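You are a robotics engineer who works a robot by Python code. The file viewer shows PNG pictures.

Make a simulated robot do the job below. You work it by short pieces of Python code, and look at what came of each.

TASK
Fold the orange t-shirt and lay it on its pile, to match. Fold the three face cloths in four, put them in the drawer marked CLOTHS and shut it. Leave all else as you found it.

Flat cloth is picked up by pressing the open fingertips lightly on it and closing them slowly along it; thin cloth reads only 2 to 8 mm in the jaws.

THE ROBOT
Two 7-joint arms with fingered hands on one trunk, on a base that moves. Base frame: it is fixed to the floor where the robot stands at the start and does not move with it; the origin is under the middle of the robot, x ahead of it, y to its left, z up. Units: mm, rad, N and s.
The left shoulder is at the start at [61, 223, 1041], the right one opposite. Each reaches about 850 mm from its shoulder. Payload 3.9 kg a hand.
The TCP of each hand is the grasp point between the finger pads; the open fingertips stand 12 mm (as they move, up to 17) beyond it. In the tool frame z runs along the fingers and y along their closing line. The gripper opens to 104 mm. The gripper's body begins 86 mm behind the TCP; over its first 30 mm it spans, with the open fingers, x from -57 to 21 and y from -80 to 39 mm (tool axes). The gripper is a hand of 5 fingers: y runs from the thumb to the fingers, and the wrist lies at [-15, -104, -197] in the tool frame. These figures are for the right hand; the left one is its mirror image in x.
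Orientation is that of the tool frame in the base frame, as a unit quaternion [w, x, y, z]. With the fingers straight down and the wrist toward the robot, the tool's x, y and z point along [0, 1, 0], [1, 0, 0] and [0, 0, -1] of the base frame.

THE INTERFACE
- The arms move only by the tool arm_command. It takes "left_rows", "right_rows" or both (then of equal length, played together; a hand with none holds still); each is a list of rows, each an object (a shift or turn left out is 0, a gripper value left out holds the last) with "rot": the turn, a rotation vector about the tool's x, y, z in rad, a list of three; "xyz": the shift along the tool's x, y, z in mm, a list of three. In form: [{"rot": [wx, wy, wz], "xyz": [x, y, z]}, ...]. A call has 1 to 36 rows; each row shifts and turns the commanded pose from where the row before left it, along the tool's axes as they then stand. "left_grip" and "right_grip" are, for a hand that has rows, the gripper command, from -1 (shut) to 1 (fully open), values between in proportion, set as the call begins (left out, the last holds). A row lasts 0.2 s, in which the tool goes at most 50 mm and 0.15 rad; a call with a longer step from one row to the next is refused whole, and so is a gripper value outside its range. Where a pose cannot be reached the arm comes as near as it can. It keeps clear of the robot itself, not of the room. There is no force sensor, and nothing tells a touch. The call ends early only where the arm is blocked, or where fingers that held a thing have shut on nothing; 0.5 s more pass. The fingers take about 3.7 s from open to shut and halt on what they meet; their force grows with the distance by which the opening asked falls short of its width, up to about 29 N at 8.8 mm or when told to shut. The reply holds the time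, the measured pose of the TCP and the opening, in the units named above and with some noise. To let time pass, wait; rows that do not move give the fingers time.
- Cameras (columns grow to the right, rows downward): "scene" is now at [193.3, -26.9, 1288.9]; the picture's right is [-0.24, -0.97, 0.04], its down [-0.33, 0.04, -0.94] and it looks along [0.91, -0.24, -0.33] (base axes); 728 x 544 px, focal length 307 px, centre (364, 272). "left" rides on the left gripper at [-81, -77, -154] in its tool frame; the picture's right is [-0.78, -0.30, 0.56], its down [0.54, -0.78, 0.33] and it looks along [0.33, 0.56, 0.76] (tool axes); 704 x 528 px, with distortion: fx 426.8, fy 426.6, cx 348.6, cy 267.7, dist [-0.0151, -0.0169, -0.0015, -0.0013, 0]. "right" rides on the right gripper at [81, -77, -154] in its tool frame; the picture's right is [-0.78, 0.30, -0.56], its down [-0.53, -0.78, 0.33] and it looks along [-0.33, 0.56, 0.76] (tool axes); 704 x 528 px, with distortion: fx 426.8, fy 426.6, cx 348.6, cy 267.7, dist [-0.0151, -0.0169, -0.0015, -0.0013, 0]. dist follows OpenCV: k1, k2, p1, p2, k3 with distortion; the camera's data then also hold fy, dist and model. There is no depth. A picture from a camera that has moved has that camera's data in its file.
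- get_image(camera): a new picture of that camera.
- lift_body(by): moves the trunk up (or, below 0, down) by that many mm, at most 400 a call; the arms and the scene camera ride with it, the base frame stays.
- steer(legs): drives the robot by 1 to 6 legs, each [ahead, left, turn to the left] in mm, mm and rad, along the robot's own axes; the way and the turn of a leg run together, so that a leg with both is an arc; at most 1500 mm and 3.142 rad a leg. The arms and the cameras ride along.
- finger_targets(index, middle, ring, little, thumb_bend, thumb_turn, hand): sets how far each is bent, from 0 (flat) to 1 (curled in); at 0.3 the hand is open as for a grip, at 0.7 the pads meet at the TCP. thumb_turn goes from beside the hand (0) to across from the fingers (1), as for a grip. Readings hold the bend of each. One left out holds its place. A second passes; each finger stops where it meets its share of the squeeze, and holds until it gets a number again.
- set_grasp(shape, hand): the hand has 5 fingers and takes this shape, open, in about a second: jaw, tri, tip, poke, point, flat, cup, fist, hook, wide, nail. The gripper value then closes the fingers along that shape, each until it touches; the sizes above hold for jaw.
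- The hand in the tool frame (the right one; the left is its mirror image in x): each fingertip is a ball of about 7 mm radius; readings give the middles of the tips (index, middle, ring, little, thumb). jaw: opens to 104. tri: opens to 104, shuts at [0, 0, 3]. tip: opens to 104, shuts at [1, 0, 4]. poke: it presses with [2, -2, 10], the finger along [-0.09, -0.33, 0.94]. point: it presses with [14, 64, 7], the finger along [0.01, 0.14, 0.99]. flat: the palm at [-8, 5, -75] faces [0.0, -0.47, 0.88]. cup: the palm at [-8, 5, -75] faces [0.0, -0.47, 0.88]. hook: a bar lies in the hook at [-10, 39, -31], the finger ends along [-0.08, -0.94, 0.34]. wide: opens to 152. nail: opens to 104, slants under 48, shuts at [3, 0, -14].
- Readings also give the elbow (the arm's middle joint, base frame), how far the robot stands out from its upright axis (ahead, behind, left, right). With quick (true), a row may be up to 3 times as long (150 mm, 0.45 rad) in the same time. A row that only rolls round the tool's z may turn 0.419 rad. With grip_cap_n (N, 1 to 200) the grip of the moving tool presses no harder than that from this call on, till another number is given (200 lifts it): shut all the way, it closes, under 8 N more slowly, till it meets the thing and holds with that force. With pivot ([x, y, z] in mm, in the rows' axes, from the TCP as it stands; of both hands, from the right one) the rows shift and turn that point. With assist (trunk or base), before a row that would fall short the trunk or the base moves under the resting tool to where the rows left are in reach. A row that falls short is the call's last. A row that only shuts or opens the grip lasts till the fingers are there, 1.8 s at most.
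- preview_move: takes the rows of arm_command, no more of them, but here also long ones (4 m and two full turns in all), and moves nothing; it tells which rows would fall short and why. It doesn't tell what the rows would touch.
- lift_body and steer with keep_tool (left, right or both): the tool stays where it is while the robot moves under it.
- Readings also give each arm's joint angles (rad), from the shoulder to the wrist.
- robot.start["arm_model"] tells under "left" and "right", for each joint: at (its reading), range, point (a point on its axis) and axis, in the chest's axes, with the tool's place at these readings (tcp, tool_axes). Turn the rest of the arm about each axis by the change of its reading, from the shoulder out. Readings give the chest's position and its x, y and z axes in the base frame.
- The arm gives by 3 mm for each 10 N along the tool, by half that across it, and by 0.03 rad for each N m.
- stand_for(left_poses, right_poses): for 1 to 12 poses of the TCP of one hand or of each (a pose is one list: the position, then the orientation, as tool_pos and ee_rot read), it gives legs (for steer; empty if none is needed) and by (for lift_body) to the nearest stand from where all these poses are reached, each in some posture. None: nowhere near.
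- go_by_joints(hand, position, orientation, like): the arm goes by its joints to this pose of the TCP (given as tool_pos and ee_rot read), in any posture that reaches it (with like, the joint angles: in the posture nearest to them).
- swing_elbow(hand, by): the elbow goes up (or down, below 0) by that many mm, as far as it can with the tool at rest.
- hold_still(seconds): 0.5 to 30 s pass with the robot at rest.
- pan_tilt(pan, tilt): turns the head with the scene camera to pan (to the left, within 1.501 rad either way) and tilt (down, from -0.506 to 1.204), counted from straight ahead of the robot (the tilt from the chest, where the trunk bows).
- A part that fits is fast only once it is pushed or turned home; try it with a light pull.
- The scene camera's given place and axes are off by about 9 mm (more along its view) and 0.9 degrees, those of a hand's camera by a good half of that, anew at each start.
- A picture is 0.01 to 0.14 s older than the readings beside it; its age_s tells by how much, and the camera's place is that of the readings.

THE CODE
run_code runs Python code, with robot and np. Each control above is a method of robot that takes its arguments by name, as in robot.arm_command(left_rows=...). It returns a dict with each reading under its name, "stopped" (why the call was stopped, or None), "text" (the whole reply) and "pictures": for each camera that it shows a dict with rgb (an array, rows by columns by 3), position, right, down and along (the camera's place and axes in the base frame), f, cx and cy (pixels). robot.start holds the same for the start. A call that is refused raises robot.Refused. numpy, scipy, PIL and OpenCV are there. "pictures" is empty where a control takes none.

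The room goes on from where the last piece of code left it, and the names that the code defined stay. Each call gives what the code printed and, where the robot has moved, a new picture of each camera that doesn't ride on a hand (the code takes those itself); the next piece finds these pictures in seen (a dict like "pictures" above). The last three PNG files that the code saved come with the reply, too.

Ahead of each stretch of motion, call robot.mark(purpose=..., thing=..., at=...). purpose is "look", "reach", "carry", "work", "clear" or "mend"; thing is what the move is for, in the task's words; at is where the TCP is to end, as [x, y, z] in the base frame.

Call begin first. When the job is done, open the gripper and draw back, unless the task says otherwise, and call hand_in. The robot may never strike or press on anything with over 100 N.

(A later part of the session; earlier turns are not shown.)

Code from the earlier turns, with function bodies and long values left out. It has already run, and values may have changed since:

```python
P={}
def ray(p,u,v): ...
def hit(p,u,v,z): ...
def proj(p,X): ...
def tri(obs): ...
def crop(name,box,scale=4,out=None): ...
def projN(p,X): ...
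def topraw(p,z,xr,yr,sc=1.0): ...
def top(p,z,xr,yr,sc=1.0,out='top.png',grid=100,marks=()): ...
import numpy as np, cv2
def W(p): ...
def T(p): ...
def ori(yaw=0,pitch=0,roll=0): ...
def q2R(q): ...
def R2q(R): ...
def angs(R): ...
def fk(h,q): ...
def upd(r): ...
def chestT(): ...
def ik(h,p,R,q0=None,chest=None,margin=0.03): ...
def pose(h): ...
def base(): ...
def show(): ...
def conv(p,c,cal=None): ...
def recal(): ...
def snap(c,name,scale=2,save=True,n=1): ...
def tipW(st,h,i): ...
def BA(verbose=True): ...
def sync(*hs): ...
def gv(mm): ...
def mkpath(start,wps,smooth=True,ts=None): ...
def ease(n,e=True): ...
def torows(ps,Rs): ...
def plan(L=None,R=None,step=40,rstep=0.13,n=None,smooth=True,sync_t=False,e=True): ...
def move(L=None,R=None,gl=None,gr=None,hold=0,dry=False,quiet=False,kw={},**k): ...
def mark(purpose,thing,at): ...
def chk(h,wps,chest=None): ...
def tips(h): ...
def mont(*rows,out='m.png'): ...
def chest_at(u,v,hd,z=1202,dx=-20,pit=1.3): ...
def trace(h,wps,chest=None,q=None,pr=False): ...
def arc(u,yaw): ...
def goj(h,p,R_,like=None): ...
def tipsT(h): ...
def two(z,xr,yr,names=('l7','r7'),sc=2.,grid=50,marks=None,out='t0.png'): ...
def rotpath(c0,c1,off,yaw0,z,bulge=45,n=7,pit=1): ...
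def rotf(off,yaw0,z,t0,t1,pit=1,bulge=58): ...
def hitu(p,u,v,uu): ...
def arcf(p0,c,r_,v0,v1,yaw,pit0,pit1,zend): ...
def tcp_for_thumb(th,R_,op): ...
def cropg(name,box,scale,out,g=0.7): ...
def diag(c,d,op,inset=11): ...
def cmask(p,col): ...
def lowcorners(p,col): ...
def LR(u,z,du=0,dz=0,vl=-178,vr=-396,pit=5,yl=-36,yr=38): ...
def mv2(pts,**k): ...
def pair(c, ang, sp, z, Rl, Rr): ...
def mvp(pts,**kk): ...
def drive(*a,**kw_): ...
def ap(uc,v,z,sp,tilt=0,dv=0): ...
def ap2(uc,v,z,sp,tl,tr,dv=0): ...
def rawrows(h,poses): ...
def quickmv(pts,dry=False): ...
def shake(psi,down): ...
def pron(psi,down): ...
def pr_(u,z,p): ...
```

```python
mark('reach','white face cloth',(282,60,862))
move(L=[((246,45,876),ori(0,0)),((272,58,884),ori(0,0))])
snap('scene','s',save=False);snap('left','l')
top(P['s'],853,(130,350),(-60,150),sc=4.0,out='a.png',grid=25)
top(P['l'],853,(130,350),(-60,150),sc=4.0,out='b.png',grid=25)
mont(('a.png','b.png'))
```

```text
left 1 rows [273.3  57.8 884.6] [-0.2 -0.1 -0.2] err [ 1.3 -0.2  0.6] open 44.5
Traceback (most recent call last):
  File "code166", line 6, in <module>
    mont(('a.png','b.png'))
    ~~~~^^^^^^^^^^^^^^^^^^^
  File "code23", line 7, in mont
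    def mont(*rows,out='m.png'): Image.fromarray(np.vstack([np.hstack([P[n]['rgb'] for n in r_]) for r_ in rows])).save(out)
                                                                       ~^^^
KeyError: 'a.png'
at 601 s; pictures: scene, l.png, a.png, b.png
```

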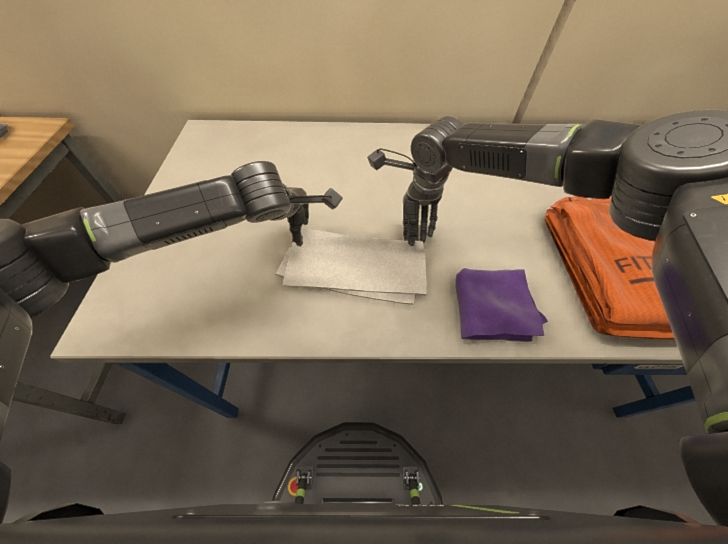

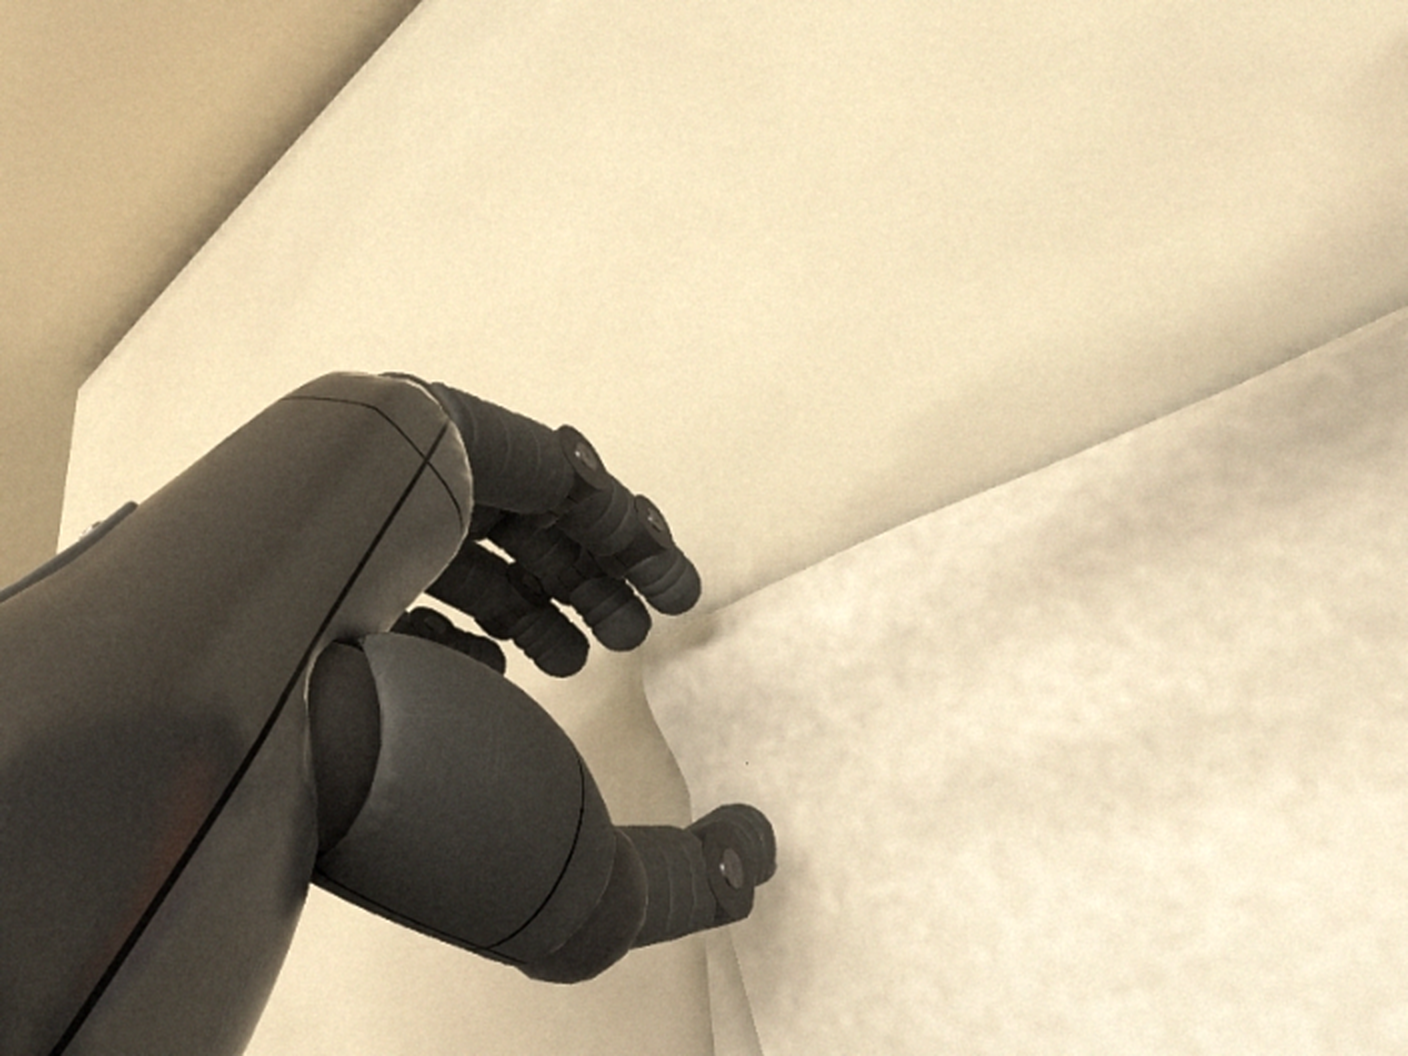

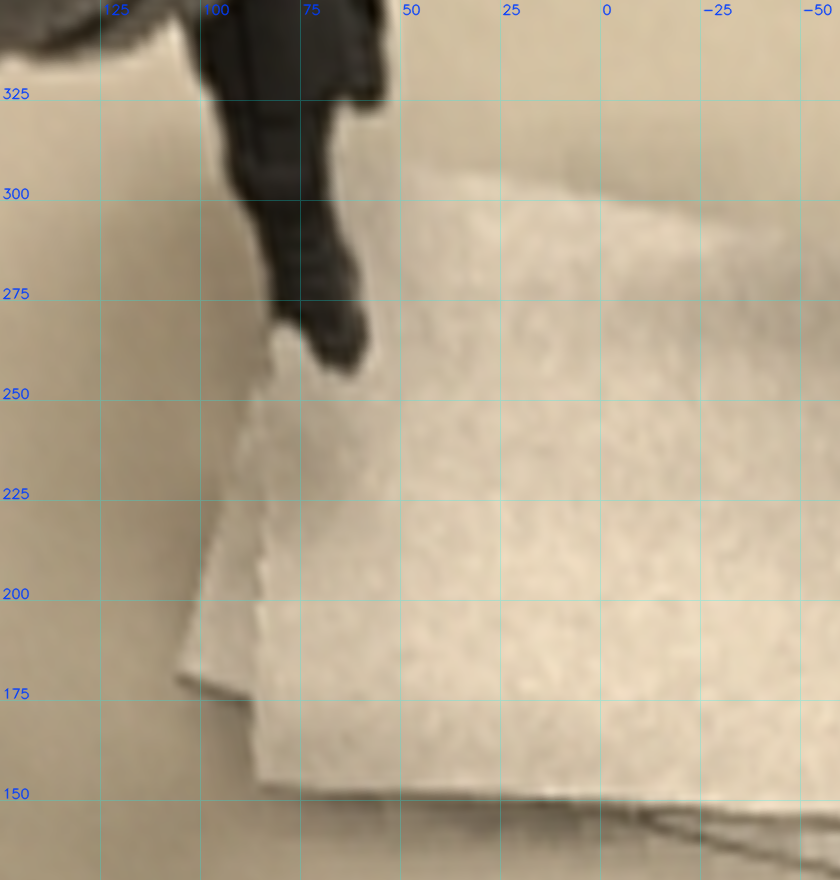

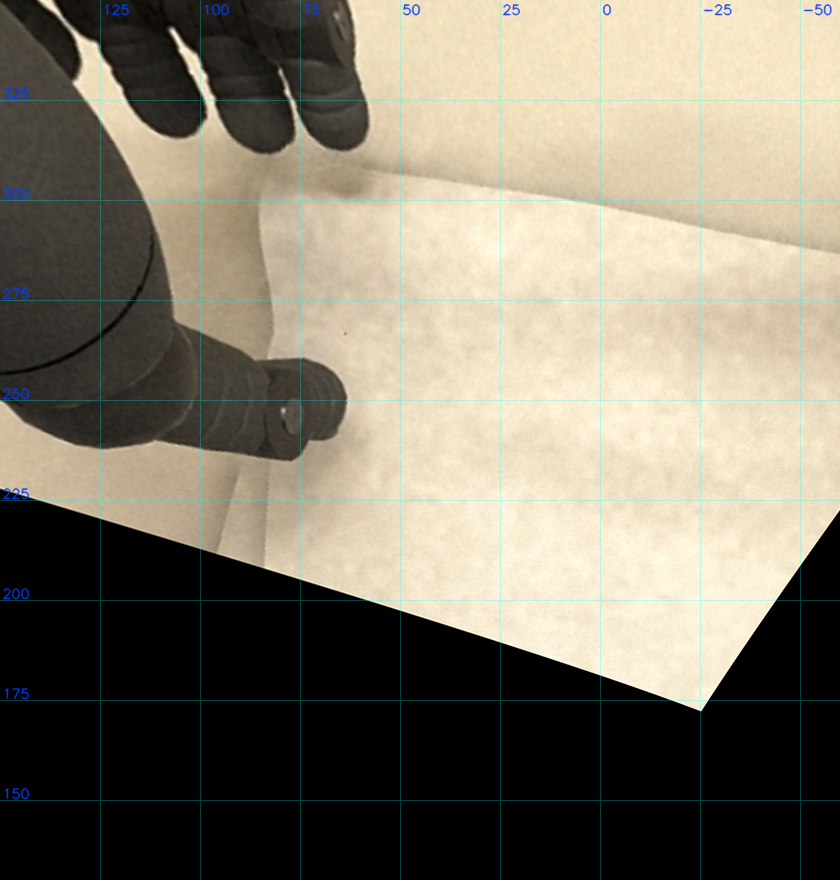

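```python
move(L=[((285,57,874),ori(0,0)),((285,57,860.5),ori(0,0))])
snap('left','l0',save=False)
move(L=[((285,57,861),ori(0,0))],gl=0,n=8,e=False,hold=3)
show();print(tipsT('left'))
snap('scene','s',save=False);snap('left','l',save=False)
mont(('l0','l'))
top(P['s'],847,(80,330),(-260,150),sc=3.0,out='after.png',grid=50)
```

```text
left 1 rows [285.3  57.6 860.9] [-0.2  0.  -0.2] err [0.3 0.6 0.4] open 44.5
left 11 rows [286.   57.4 861.9] [-0.   0.  -0.2] err [1.  0.4 0.9] open 0.0
left [286.   57.4 861.9] [-0.   0.  -0.2] open 0.0 q [1.21, 0.61, -1.48, 1.63, 0.66, -1.16, 1.18] elb [   6.1  318.7 1100. ]
right [ 268.5 -184.5  867.8] [ -0.  -32.    0.1] open 0.0 q [1.62, 0.31, -2.02, 1.12, 1.73, -1.12, 0.79] elb [  64.9 -380.3 1201. ]
base [-273.2  -73.1   -0.1] chest [-291.2  -76.  1202.2] pitch 1.4 trunk [-316.0, 75.0] t 606.1 None
[[290.4  51.6 856.2]
 [291.3  63.9 856.7]
 [285.9  84.9 860.7]
 [286.9  99.9 874.4]
 [273.9  56.5 857.4]]
at 606 s; pictures: scene, m.png, after.png
```

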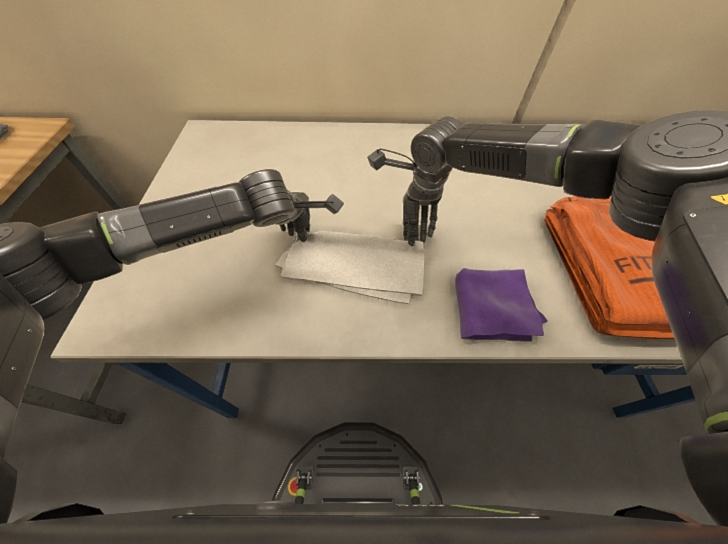

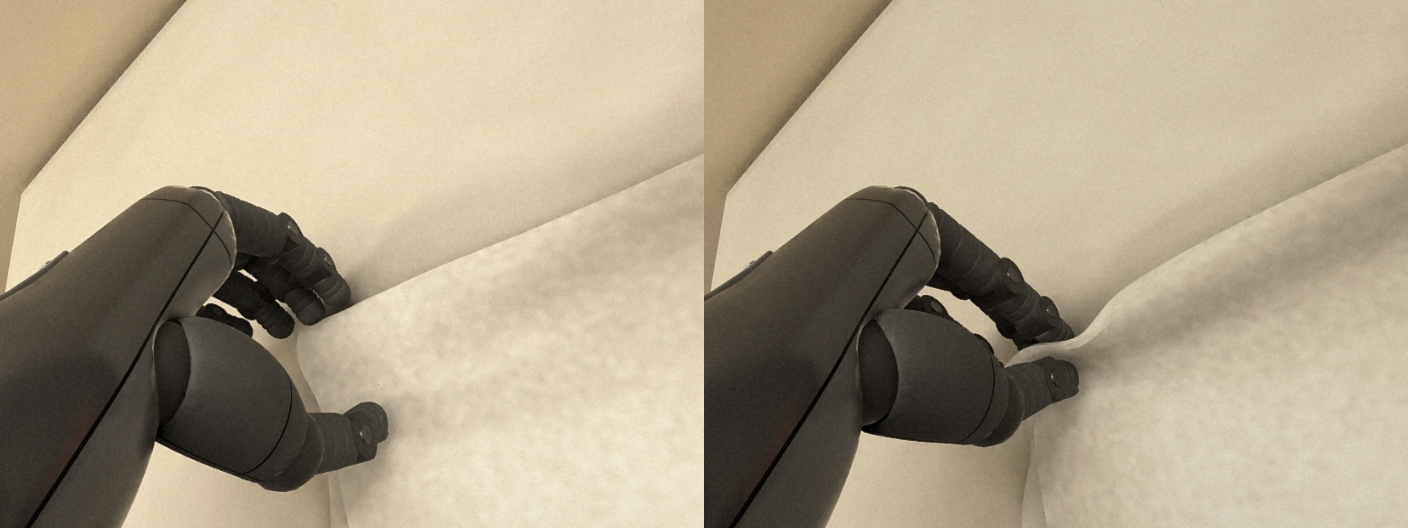

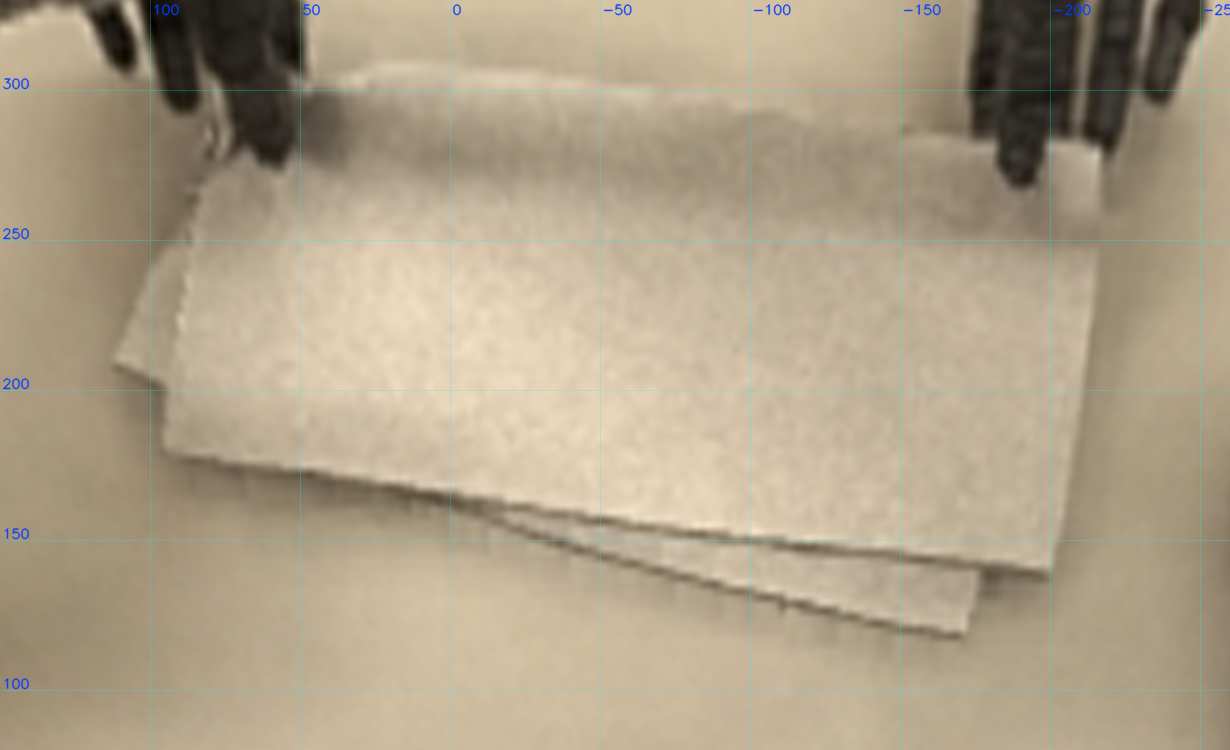

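```python
def pr_(u,z,p,s2=245,vc=-62):
    return pair((u,vc),-90,s2,z,ori(0,p),ori(0,p))
a=pr_(68,1006,-36); print(a)
pts=[(( (262,58,905),ori(0,-8)),((252,-186,905),ori(0,-26))), pr_(190,965,-18), pr_(110,1006,-28), pr_(68,1008,-36)]
print(mvp(pts,dry=True))
```

```text
(((np.float64(67.99999999999999), np.float64(60.5), 1006), array([[ 0. ,  0.8, -0.6],
       [ 1. ,  0. ,  0. ],
       [ 0. , -0.6, -0.8]])), ((np.float64(68.00000000000001), np.float64(-184.5), 1006), array([[ 0. ,  0.8, -0.6],
       [ 1. ,  0. ,  0. ],
       [ 0. , -0.6, -0.8]])))
9 rows; every row is in reach
left fingertips at the last pose, as now bent (base frame): [[828.0, -45.0, 1002.0], [830.0, -33.0, 1001.0], [831.0, -13.0, 1007.0], [842.0, 2.0, 1018.0], [816.0, -39.0, 1012.0]]
right fingertips at the last pose, as now bent (base frame): [[800.0, -274.0, 1003.0], [796.0, -292.0, 1004.0], [796.0, -309.0, 1008.0], [802.0, -325.0, 1017.0], [790.0, -280.0, 1011.0]]
{'stopped': None, 'text': 'every row is in reach\nleft fingertips at the last pose, as now bent (base frame): [[828.0, -45.0, 1002.0], [830.0, -33.0, 1001.0], [831.0, -13.0, 1007.0], [842.0, 2.0, 1018.0], [816.0, -39.0, 1012.0]]\nright fingertips at the last pose, as now bent (base frame): [[800.0, -274.0, 1003.0], [796.0, -292.0, 1004.0], [796.0, -309.0, 1008.0], [802.0, -325.0, 1017.0], [790.0, -280.0, 1011.0]]', 'every row is in reach': '', 'left fingertips at the last pose, as now bent (base frame)': [[828.0, -45.0, 1002.0], [830.0, -33.0, 1001.0], [831.0, -13.0, 1007.0], [842.0, 2.0, 1018.0], [816.0, -39.0, 1012.0]], 'right fingertips at the last pose, as now bent (base frame)': [[800.0, -274.0, 1003.0], [796.0, -292.0, 1004.0], [796.0, -309.0, 1008.0], [802.0, -325.0, 1017.0], [790.0, -280.0, 1011.0]], 'pictures': {}}
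at 606 s; pictures: scene
```

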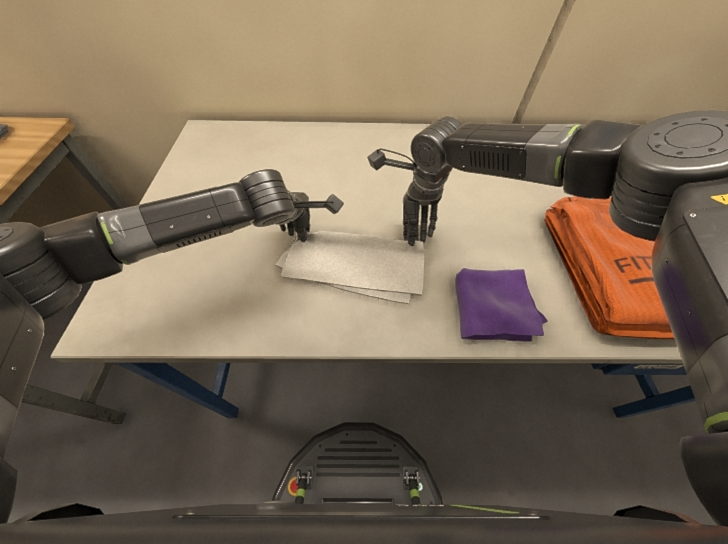

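```python
mark('mend','white face cloth',(68,-62,1008))
pts=[(((268,58,905),ori(0,-8)),((256,-186,905),ori(0,-28))), pr_(222,965,-22), pr_(150,1010,-30), pr_(68,1010,-36)]
mvp(pts,step=22)
show()
snap('scene','s');snap('left','l',save=False);snap('right','r',save=False)
mont(('l','r'))
```

```text
left 17 rows [  69.1   60.9 1010. ] [ -0.1 -35.9  -0.3] err [1.1 0.4 0. ] open 0.0
right 17 rows [  68.6 -182.6 1009.7] [  0.4 -36.    0.3] err [ 0.6  1.9 -0.3] open 0.0
left [  69.1   60.9 1010. ] [ -0.1 -35.9  -0.3] open 0.0 q [1.44, 0.74, -1.29, 2.05, 1.54, -1.77, 1.29] elb [  -2.3  354.9 1169. ]
right [  68.6 -182.6 1009.7] [  0.4 -36.    0.3] open 0.0 q [2.03, 0.62, -1.98, 2.03, 1.81, -1.28, 1.3] elb [   1.9 -474.6 1311. ]
base [-273.2  -73.1   -0.1] chest [-292.2  -76.1 1201.8] pitch 1.3 trunk [-316.0, 75.0] t 610.0 None
at 612 s; pictures: scene, s.png, m.png
```

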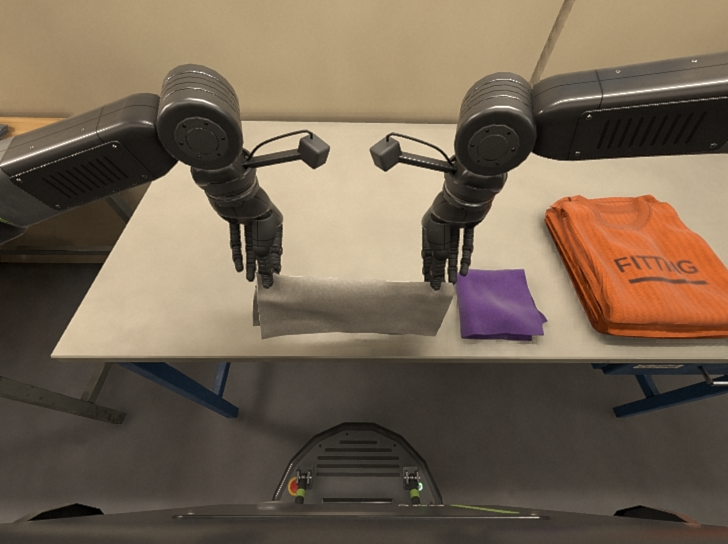

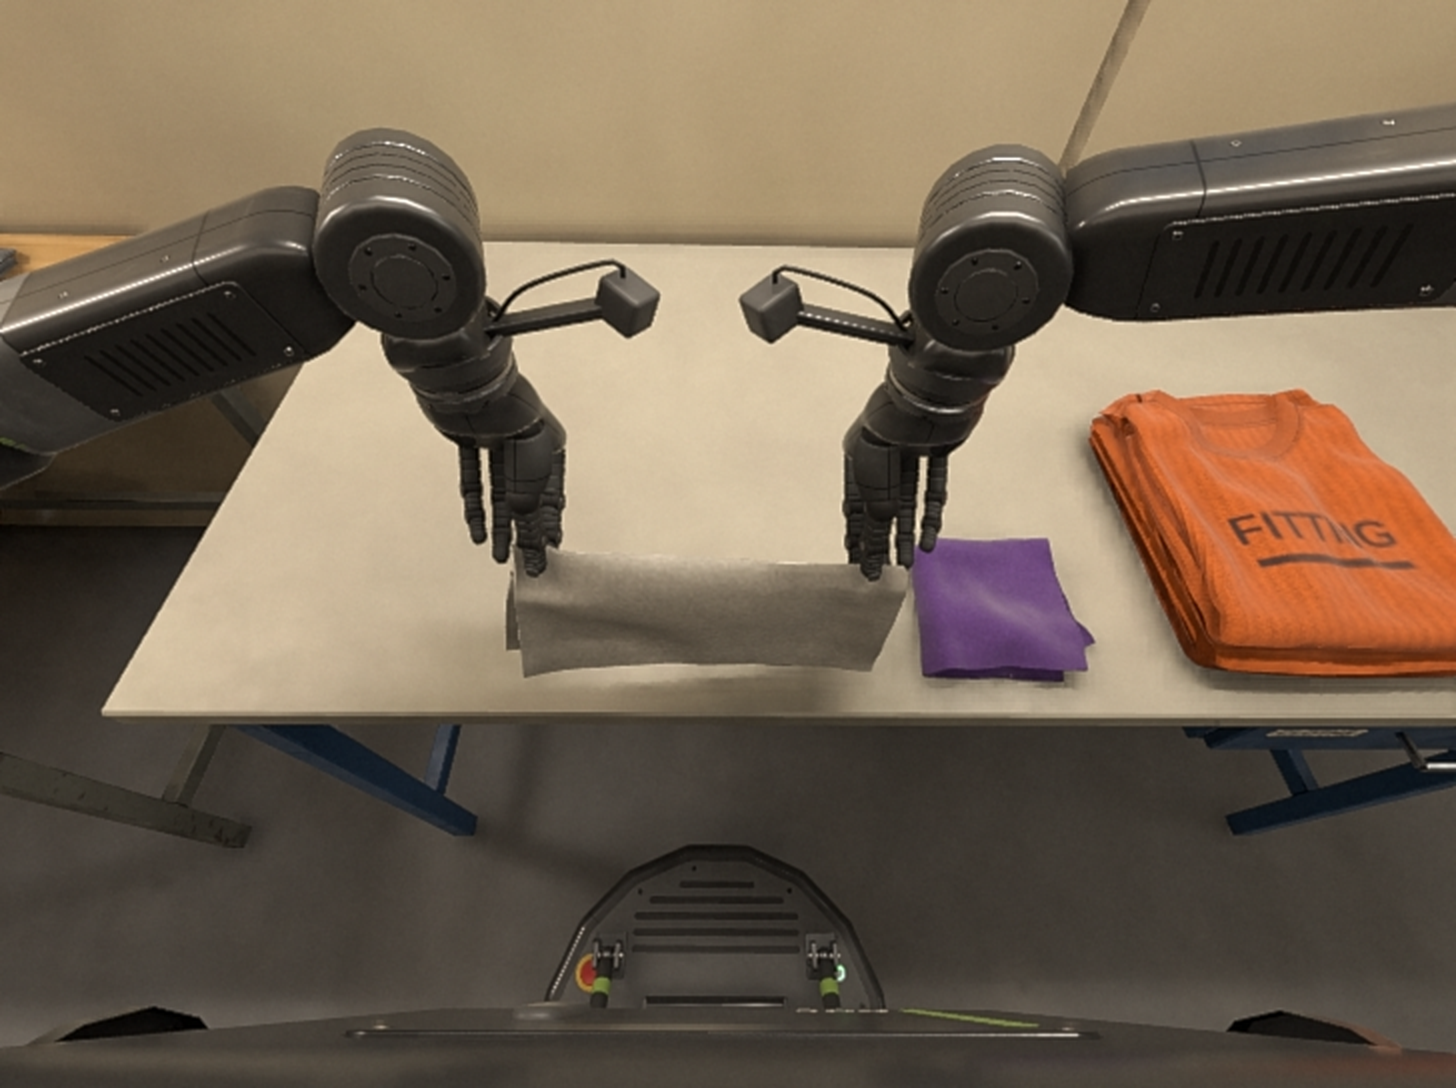

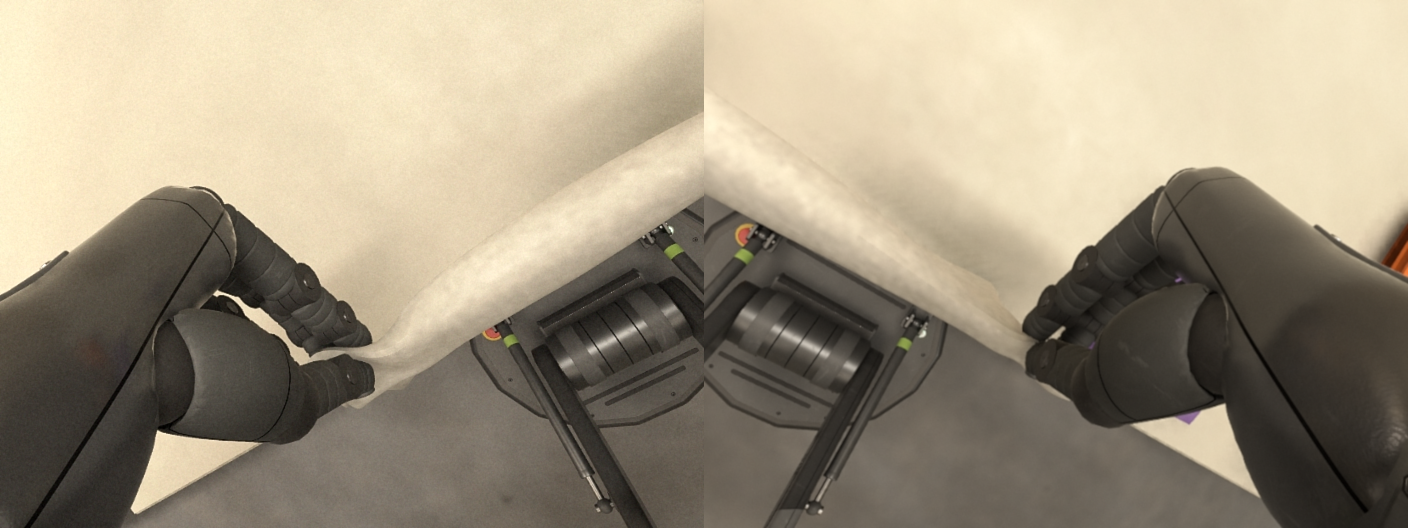

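```python
snap('scene','s',n=4,save=False)
crop('s',(235,255,475,365),6,'c.png')
for nm,(x,y) in dict(topL=(262,338.5),botL=(253,325),topR=(436,335),mid=(350,332)).items():
    print(nm,[np.round(hitu(P['s'],x,y,u)) for u in (45,60,75,90)])
```

```text
topL [array([ 45., 112., 831.]), array([ 60., 125., 794.]), array([ 75., 137., 757.]), array([ 90., 149., 720.])]
botL [array([ 45., 112., 892.]), array([ 60., 125., 859.]), array([ 75., 137., 826.]), array([ 90., 149., 793.])]
topR [array([  45., -216.,  858.]), array([  60., -225.,  822.]), array([  75., -235.,  787.]), array([  90., -244.,  751.])]
mid [array([ 45., -57., 867.]), array([ 60., -56., 832.]), array([ 75., -54., 797.]), array([ 90., -53., 762.])]
at 612 s; pictures: c.png
```

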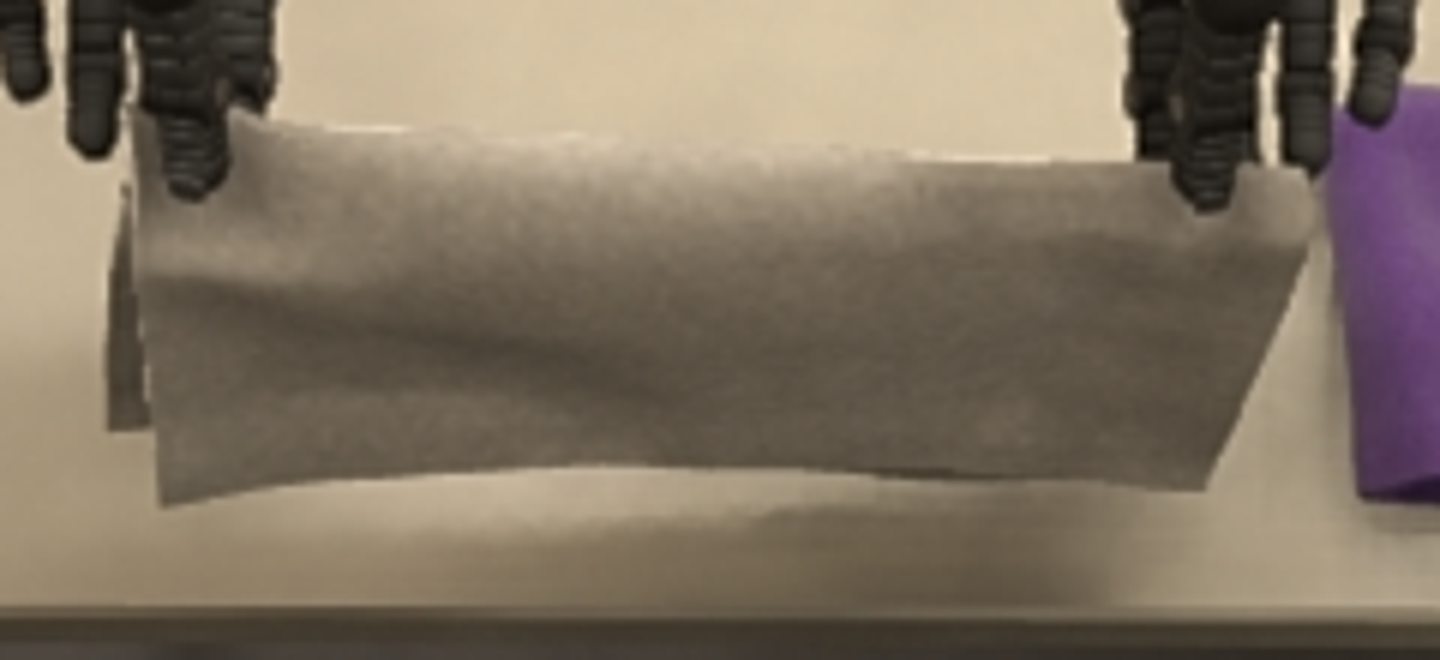

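```python
mark('work','white face cloth',(268,-62,868))
quickmv([pr_(160,968,-36),pr_(212,918,-35)])
mvp([pr_(268,868,-32)])
show()
snap('scene','s',save=False,n=3);snap('left','l',save=False);snap('right','r',save=False)
mont(('l','r'))
top(P['s'],847,(80,330),(-260,150),sc=3.0,out='after.png',grid=50)
```

```text
left [212.   60.3 918.9] [ -0.2 -35.4  -0.3] open 0.0 q [1.35, 0.53, -1.38, 1.44, 1.33, -1.58, 0.88] elb [  29.9  297.4 1136. ]
right [ 212.8 -182.7  918.3] [ -0.1 -35.4   0. ] open 0.0 q [1.76, 0.42, -2.03, 1.42, 1.76, -1.19, 0.94] elb [  51.9 -414.1 1244. ]
base [-273.   -73.2   -0.1] chest [-289.6  -76.2 1203. ] pitch 1.4 trunk [-316.0, 75.0] t 612.6 None
left 2 rows [268.8  60.7 868.3] [ -0.1 -32.1  -0.3] err [0.8 0.2 0.3] open 0.0
right 2 rows [ 268.7 -182.9  867.8] [ -0.1 -32.2   0.1] err [ 0.7  1.6 -0.2] open 0.0
left [268.8  60.7 868.3] [ -0.1 -32.1  -0.3] open 0.0 q [1.3, 0.41, -1.4, 1.14, 1.25, -1.44, 0.72] elb [  41.5  259.5 1117. ]
right [ 268.7 -182.9  867.8] [ -0.1 -32.2   0.1] open 0.0 q [1.61, 0.31, -2.01, 1.12, 1.72, -1.13, 0.8] elb [  64.9 -380.3 1201. ]
base [-273.1  -73.1   -0.1] chest [-289.9  -76.2 1203. ] pitch 1.4 trunk [-316.0, 75.0] t 613.6 None
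at 614 s; pictures: scene, m.png, after.png
```

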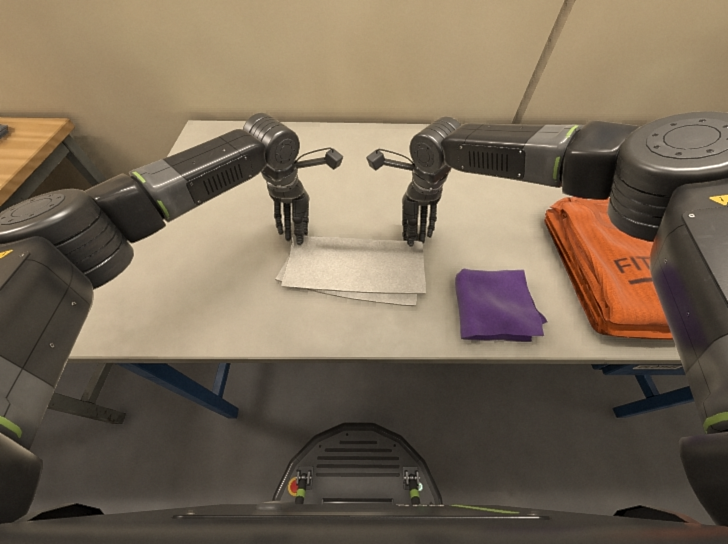

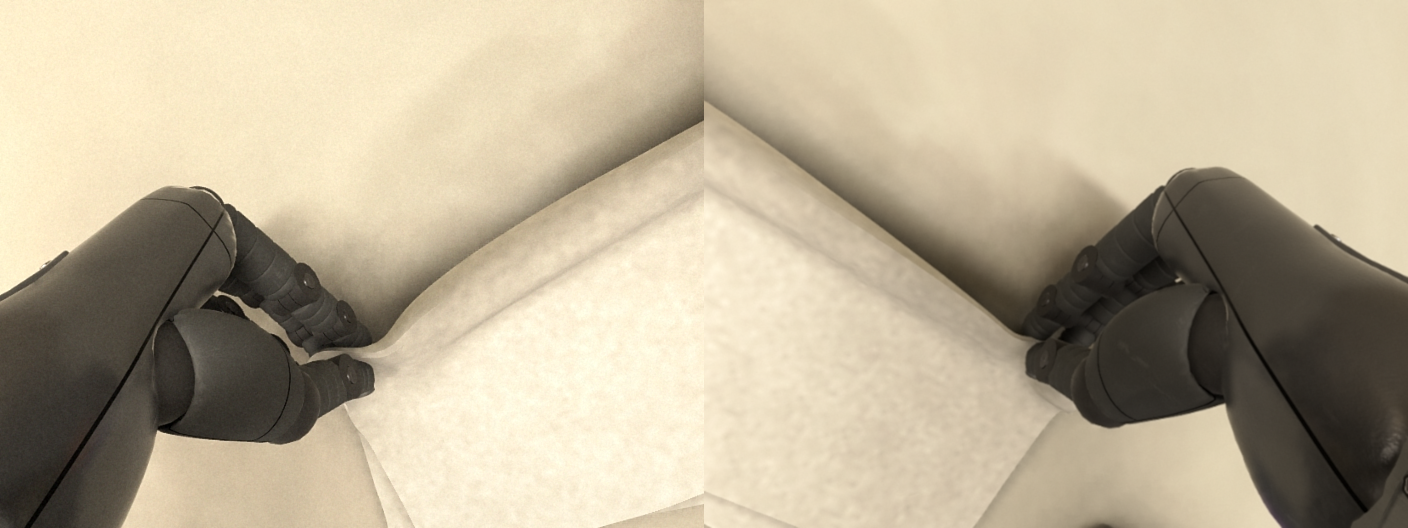

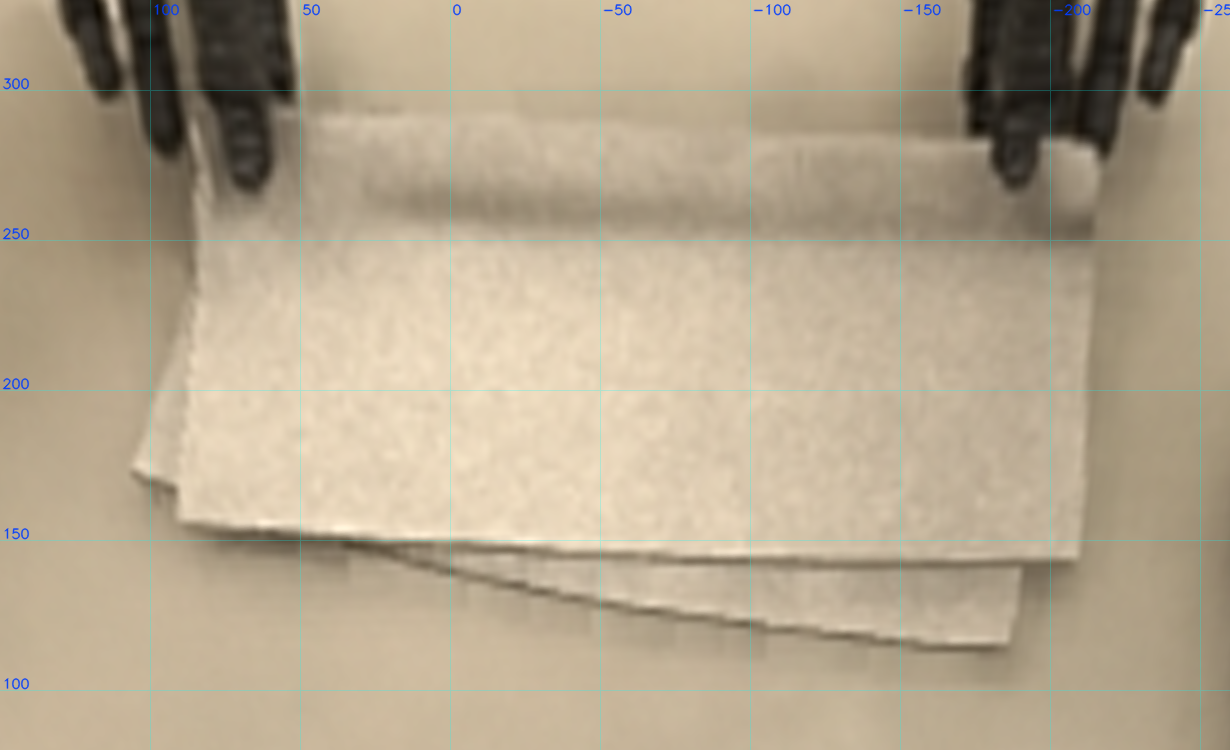

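```python
snap('scene','s',save=False,n=8)
top(P['s'],850,(10,230),(-470,-240),sc=5.0,out='pur.png',grid=25)
crop('s',(445,260,560,350),10,'c.png')
print([k for k in P.keys()])
```

```text
['s0', 'l0', 'r0', 's1', 's2', 's3', 's4', 'l4', 'r4', 'l5', 'r5', 's5', 'l6', 'r6', 's6', 'l7', 'r7', 's7', 'l8', 'r8', 's8', 's9', 'l9', 'r9', 's10', 's11', 's12', 'x', 's', 'l', 'r']
at 614 s; pictures: pur.png, c.png
```

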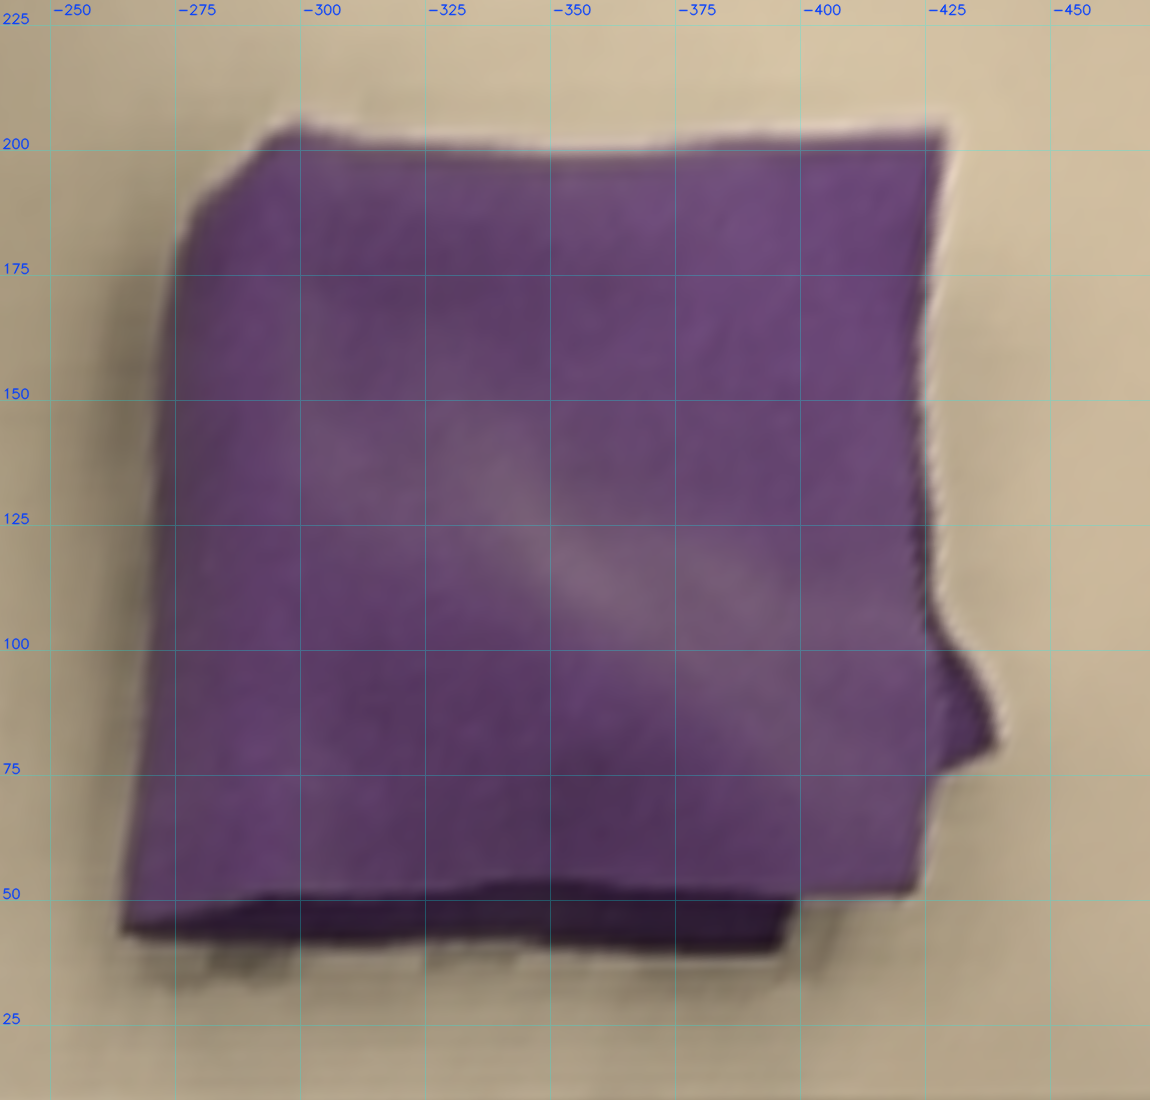

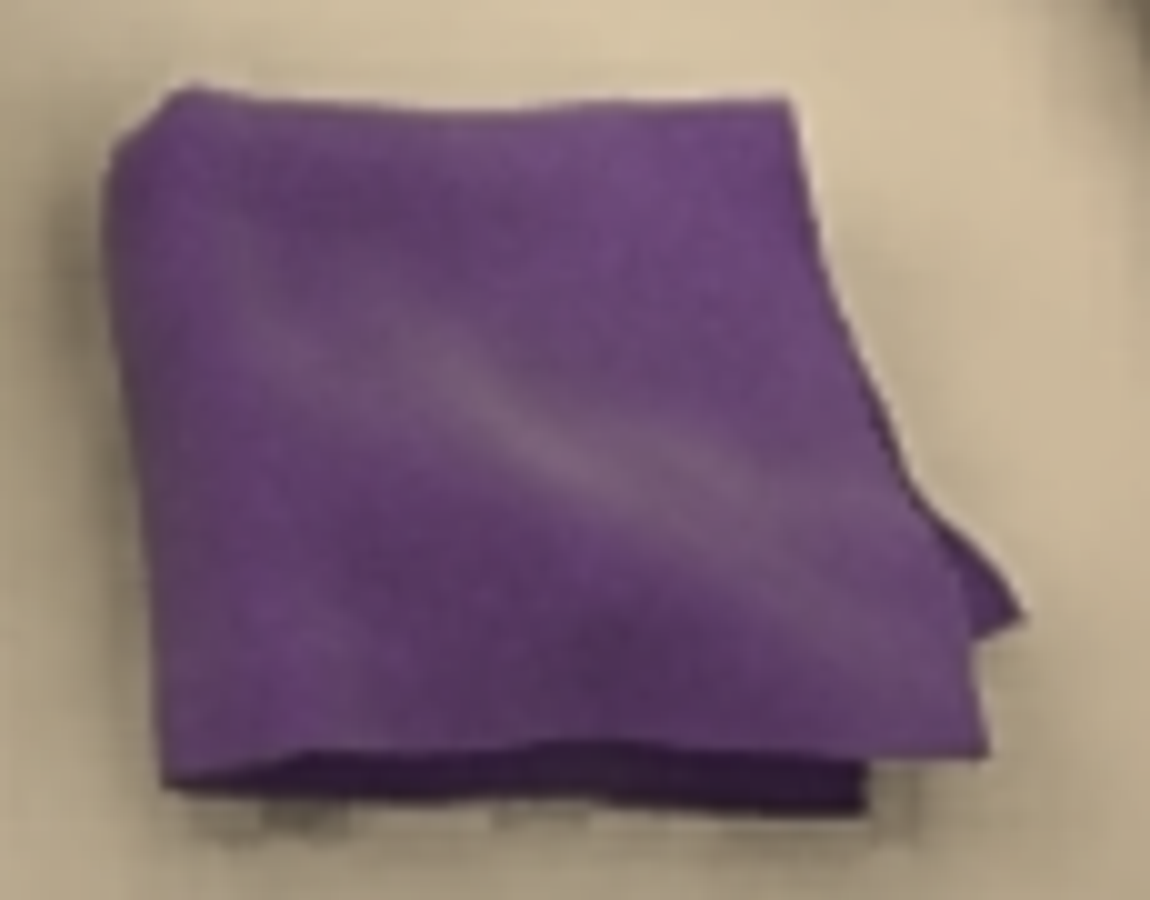

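```python
mark('clear','white face cloth',(276,-62,900))
mvp([pr_(272,870,-28),pr_(276,900,-12)],gl=46,gr=46,n=7,e=False)
snap('scene','s',save=False,n=4)
top(P['s'],847,(80,330),(-260,150),sc=3.0,out='after.png',grid=50)
show()
```

```text
left 7 rows [276.3  60.6 900.7] [ -0.1 -11.8   0. ] err [0.3 0.1 0.7] open 46.2
right 7 rows [ 276.6 -182.5  900. ] [ -0.2 -12.1  -0. ] err [0.6 2.  0. ] open 46.0
left [276.3  60.6 900.7] [ -0.1 -11.8   0. ] open 46.2 q [1.32, 0.58, -1.43, 1.54, 0.97, -1.3, 1.0] elb [  20.2  310.3 1127. ]
right [ 276.6 -182.5  900. ] [ -0.2 -12.1  -0. ] open 46.0 q [1.78, 0.41, -2.14, 1.52, 1.33, -0.91, 1.26] elb [  50.1 -415.4 1249.9]
base [-273.2  -73.1   -0.1] chest [-291.5  -75.9 1202. ] pitch 1.4 trunk [-316.0, 75.0] t 615.5 None
at 615 s; pictures: scene, after.png
```

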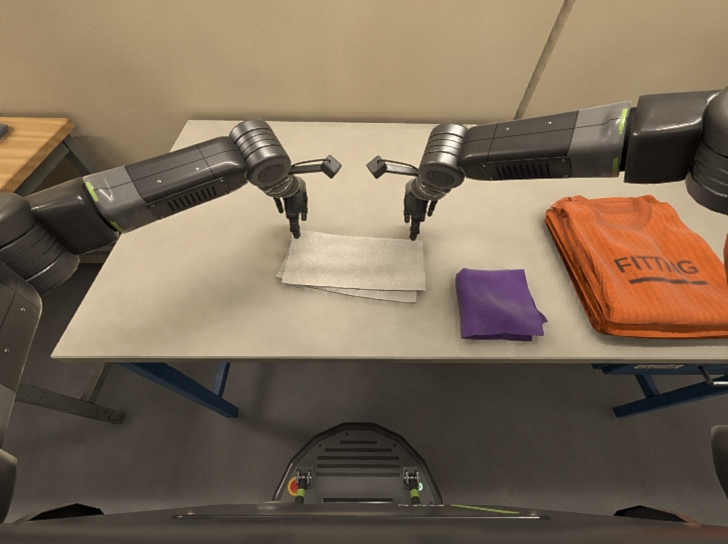

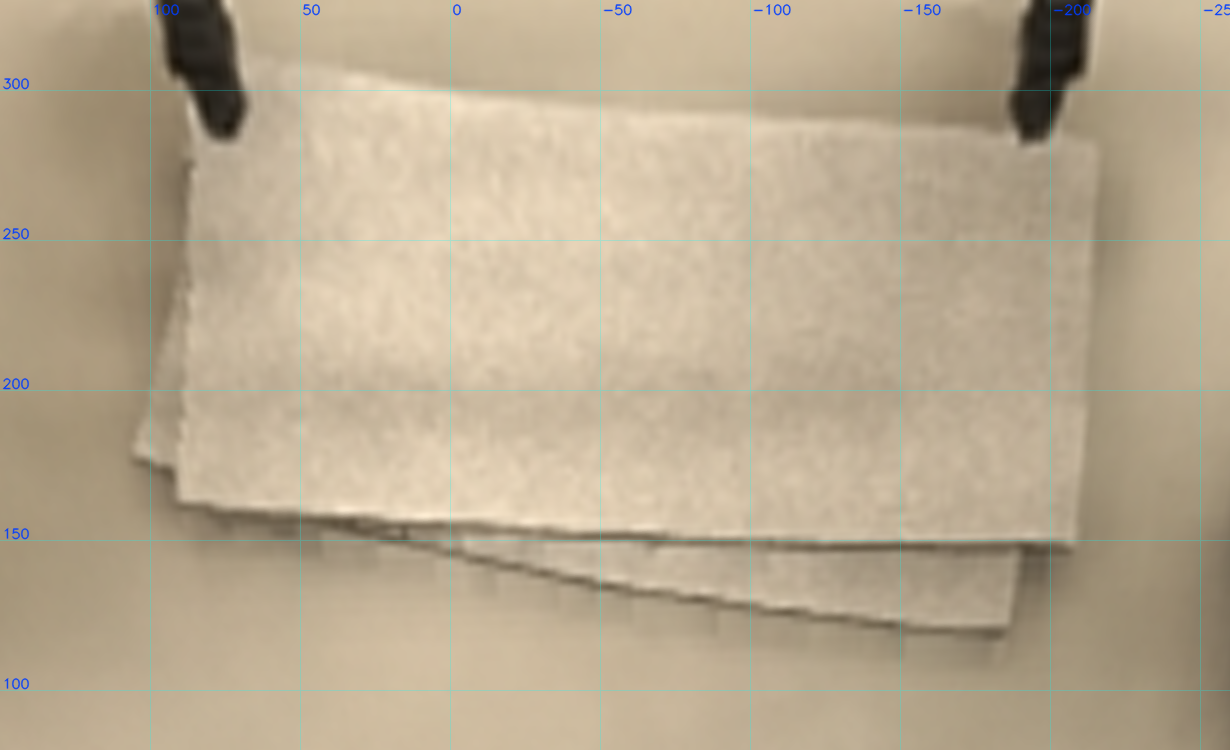

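```python
a=ap(200,-60,900,98,10); print([ (np.round(x[0]),np.round(angs(x[1]),1)) for x in a])
def apr(c,z,sp,tilt=0,rot=0):
    return pair(c,180+rot,sp,z,ori(-90+rot,2.6-tilt),ori(90+rot,2.6+tilt))
a=apr((200,-60),900,98,10); print([ (np.round(x[0]),np.round(angs(x[1]),1)) for x in a])
pts=[(((280,25,915),ori(-48,-4)),((200,-145,915),ori(46,-4))),
     (((274,-25,905),ori(-88,2.6)),((168,-100,905),ori(78,2.6))),
     apr((219.5,-62.5),885,98,0,-6.5)]
r=mvp(pts+[apr((219.5,-62.5),853.8,98,0,-6.5)],dry=True); 
```

```text
[(array([249., -60., 900.]), array([-90.,  10.,   0.])), (array([151., -60., 900.]), array([ 90., -10.,   0.]))]
[(array([249., -60., 900.]), array([-90. ,  -7.4,   0. ])), (array([151., -60., 900.]), array([90. , 12.6,  0. ]))]
19 rows; every row is in reach
left fingertips at the last pose, as now bent (base frame): [[999.0, -219.0, 852.0], [1016.0, -223.0, 852.0], [1031.0, -227.0, 856.0], [1046.0, -232.0, 869.0], [1019.0, -161.0, 850.0]]
right fingertips at the last pose, as now bent (base frame): [[918.0, -137.0, 851.0], [935.0, -141.0, 851.0], [950.0, -144.0, 855.0], [965.0, -146.0, 867.0], [910.0, -197.0, 849.0]]
at 615 s; pictures: scene
```

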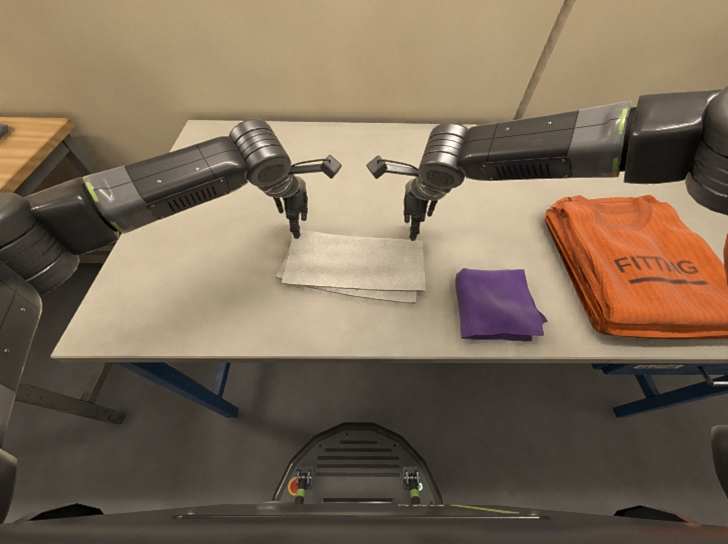

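```python
def apr(c,z,sp,tilt=0,rot=0,b=0):
    return pair(c,180+rot,sp,z,ori(-90+rot,b+tilt),ori(90+rot,b-tilt))
mark('reach','white face cloth',(219.5,-62.5,854))
pts[-1]=apr((219.5,-62.5),878,98,0,-6.5,2.6)
mvp(pts)
show();print(tipsT('left'));print(tipsT('right'))
snap('left','l7',save=False);snap('right','r7',save=False);snap('scene','s',save=False)
mont(('l7','r7'))
two(848,(100,330),(-230,120),sc=2.0)
```

```text
left 15 rows [269.  -67.2 878.6] [-96.4   2.9  -0.1] err [0.8 0.8 0.6] open 46.2
right 15 rows [171.9 -55.5 877.6] [83.5  2.3  0.2] err [ 1.1  1.4 -0.4] open 45.9
left [269.  -67.2 878.6] [-96.4   2.9  -0.1] open 46.2 q [1.23, 0.28, -1.29, 1.0, 1.81, -1.18, -1.15] elb [  47.5  218.9 1093. ]
right [171.9 -55.5 877.6] [83.5  2.3  0.2] open 45.9 q [1.59, 0.44, -1.98, 1.62, 1.88, -0.52, -0.5] elb [  52.6 -420.1 1192. ]
base [-273.2  -73.1   -0.1] chest [-290.9  -76.4 1200.6] pitch 1.4 trunk [-316.0, 75.0] t 619.7 None
[[ 259.5  -95.9  876.4]
 [ 276.9  -98.6  876.3]
 [ 292.2 -100.9  880.8]
 [ 307.4 -104.   893.6]
 [ 272.7  -36.9  874.5]]
[[169.4 -24.8 874.9]
 [186.1 -26.8 874.6]
 [201.8 -29.1 878.7]
 [217.4 -27.7 890.7]
 [168.7 -86.6 873.5]]
at 620 s; pictures: scene, m.png, t0.png
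```

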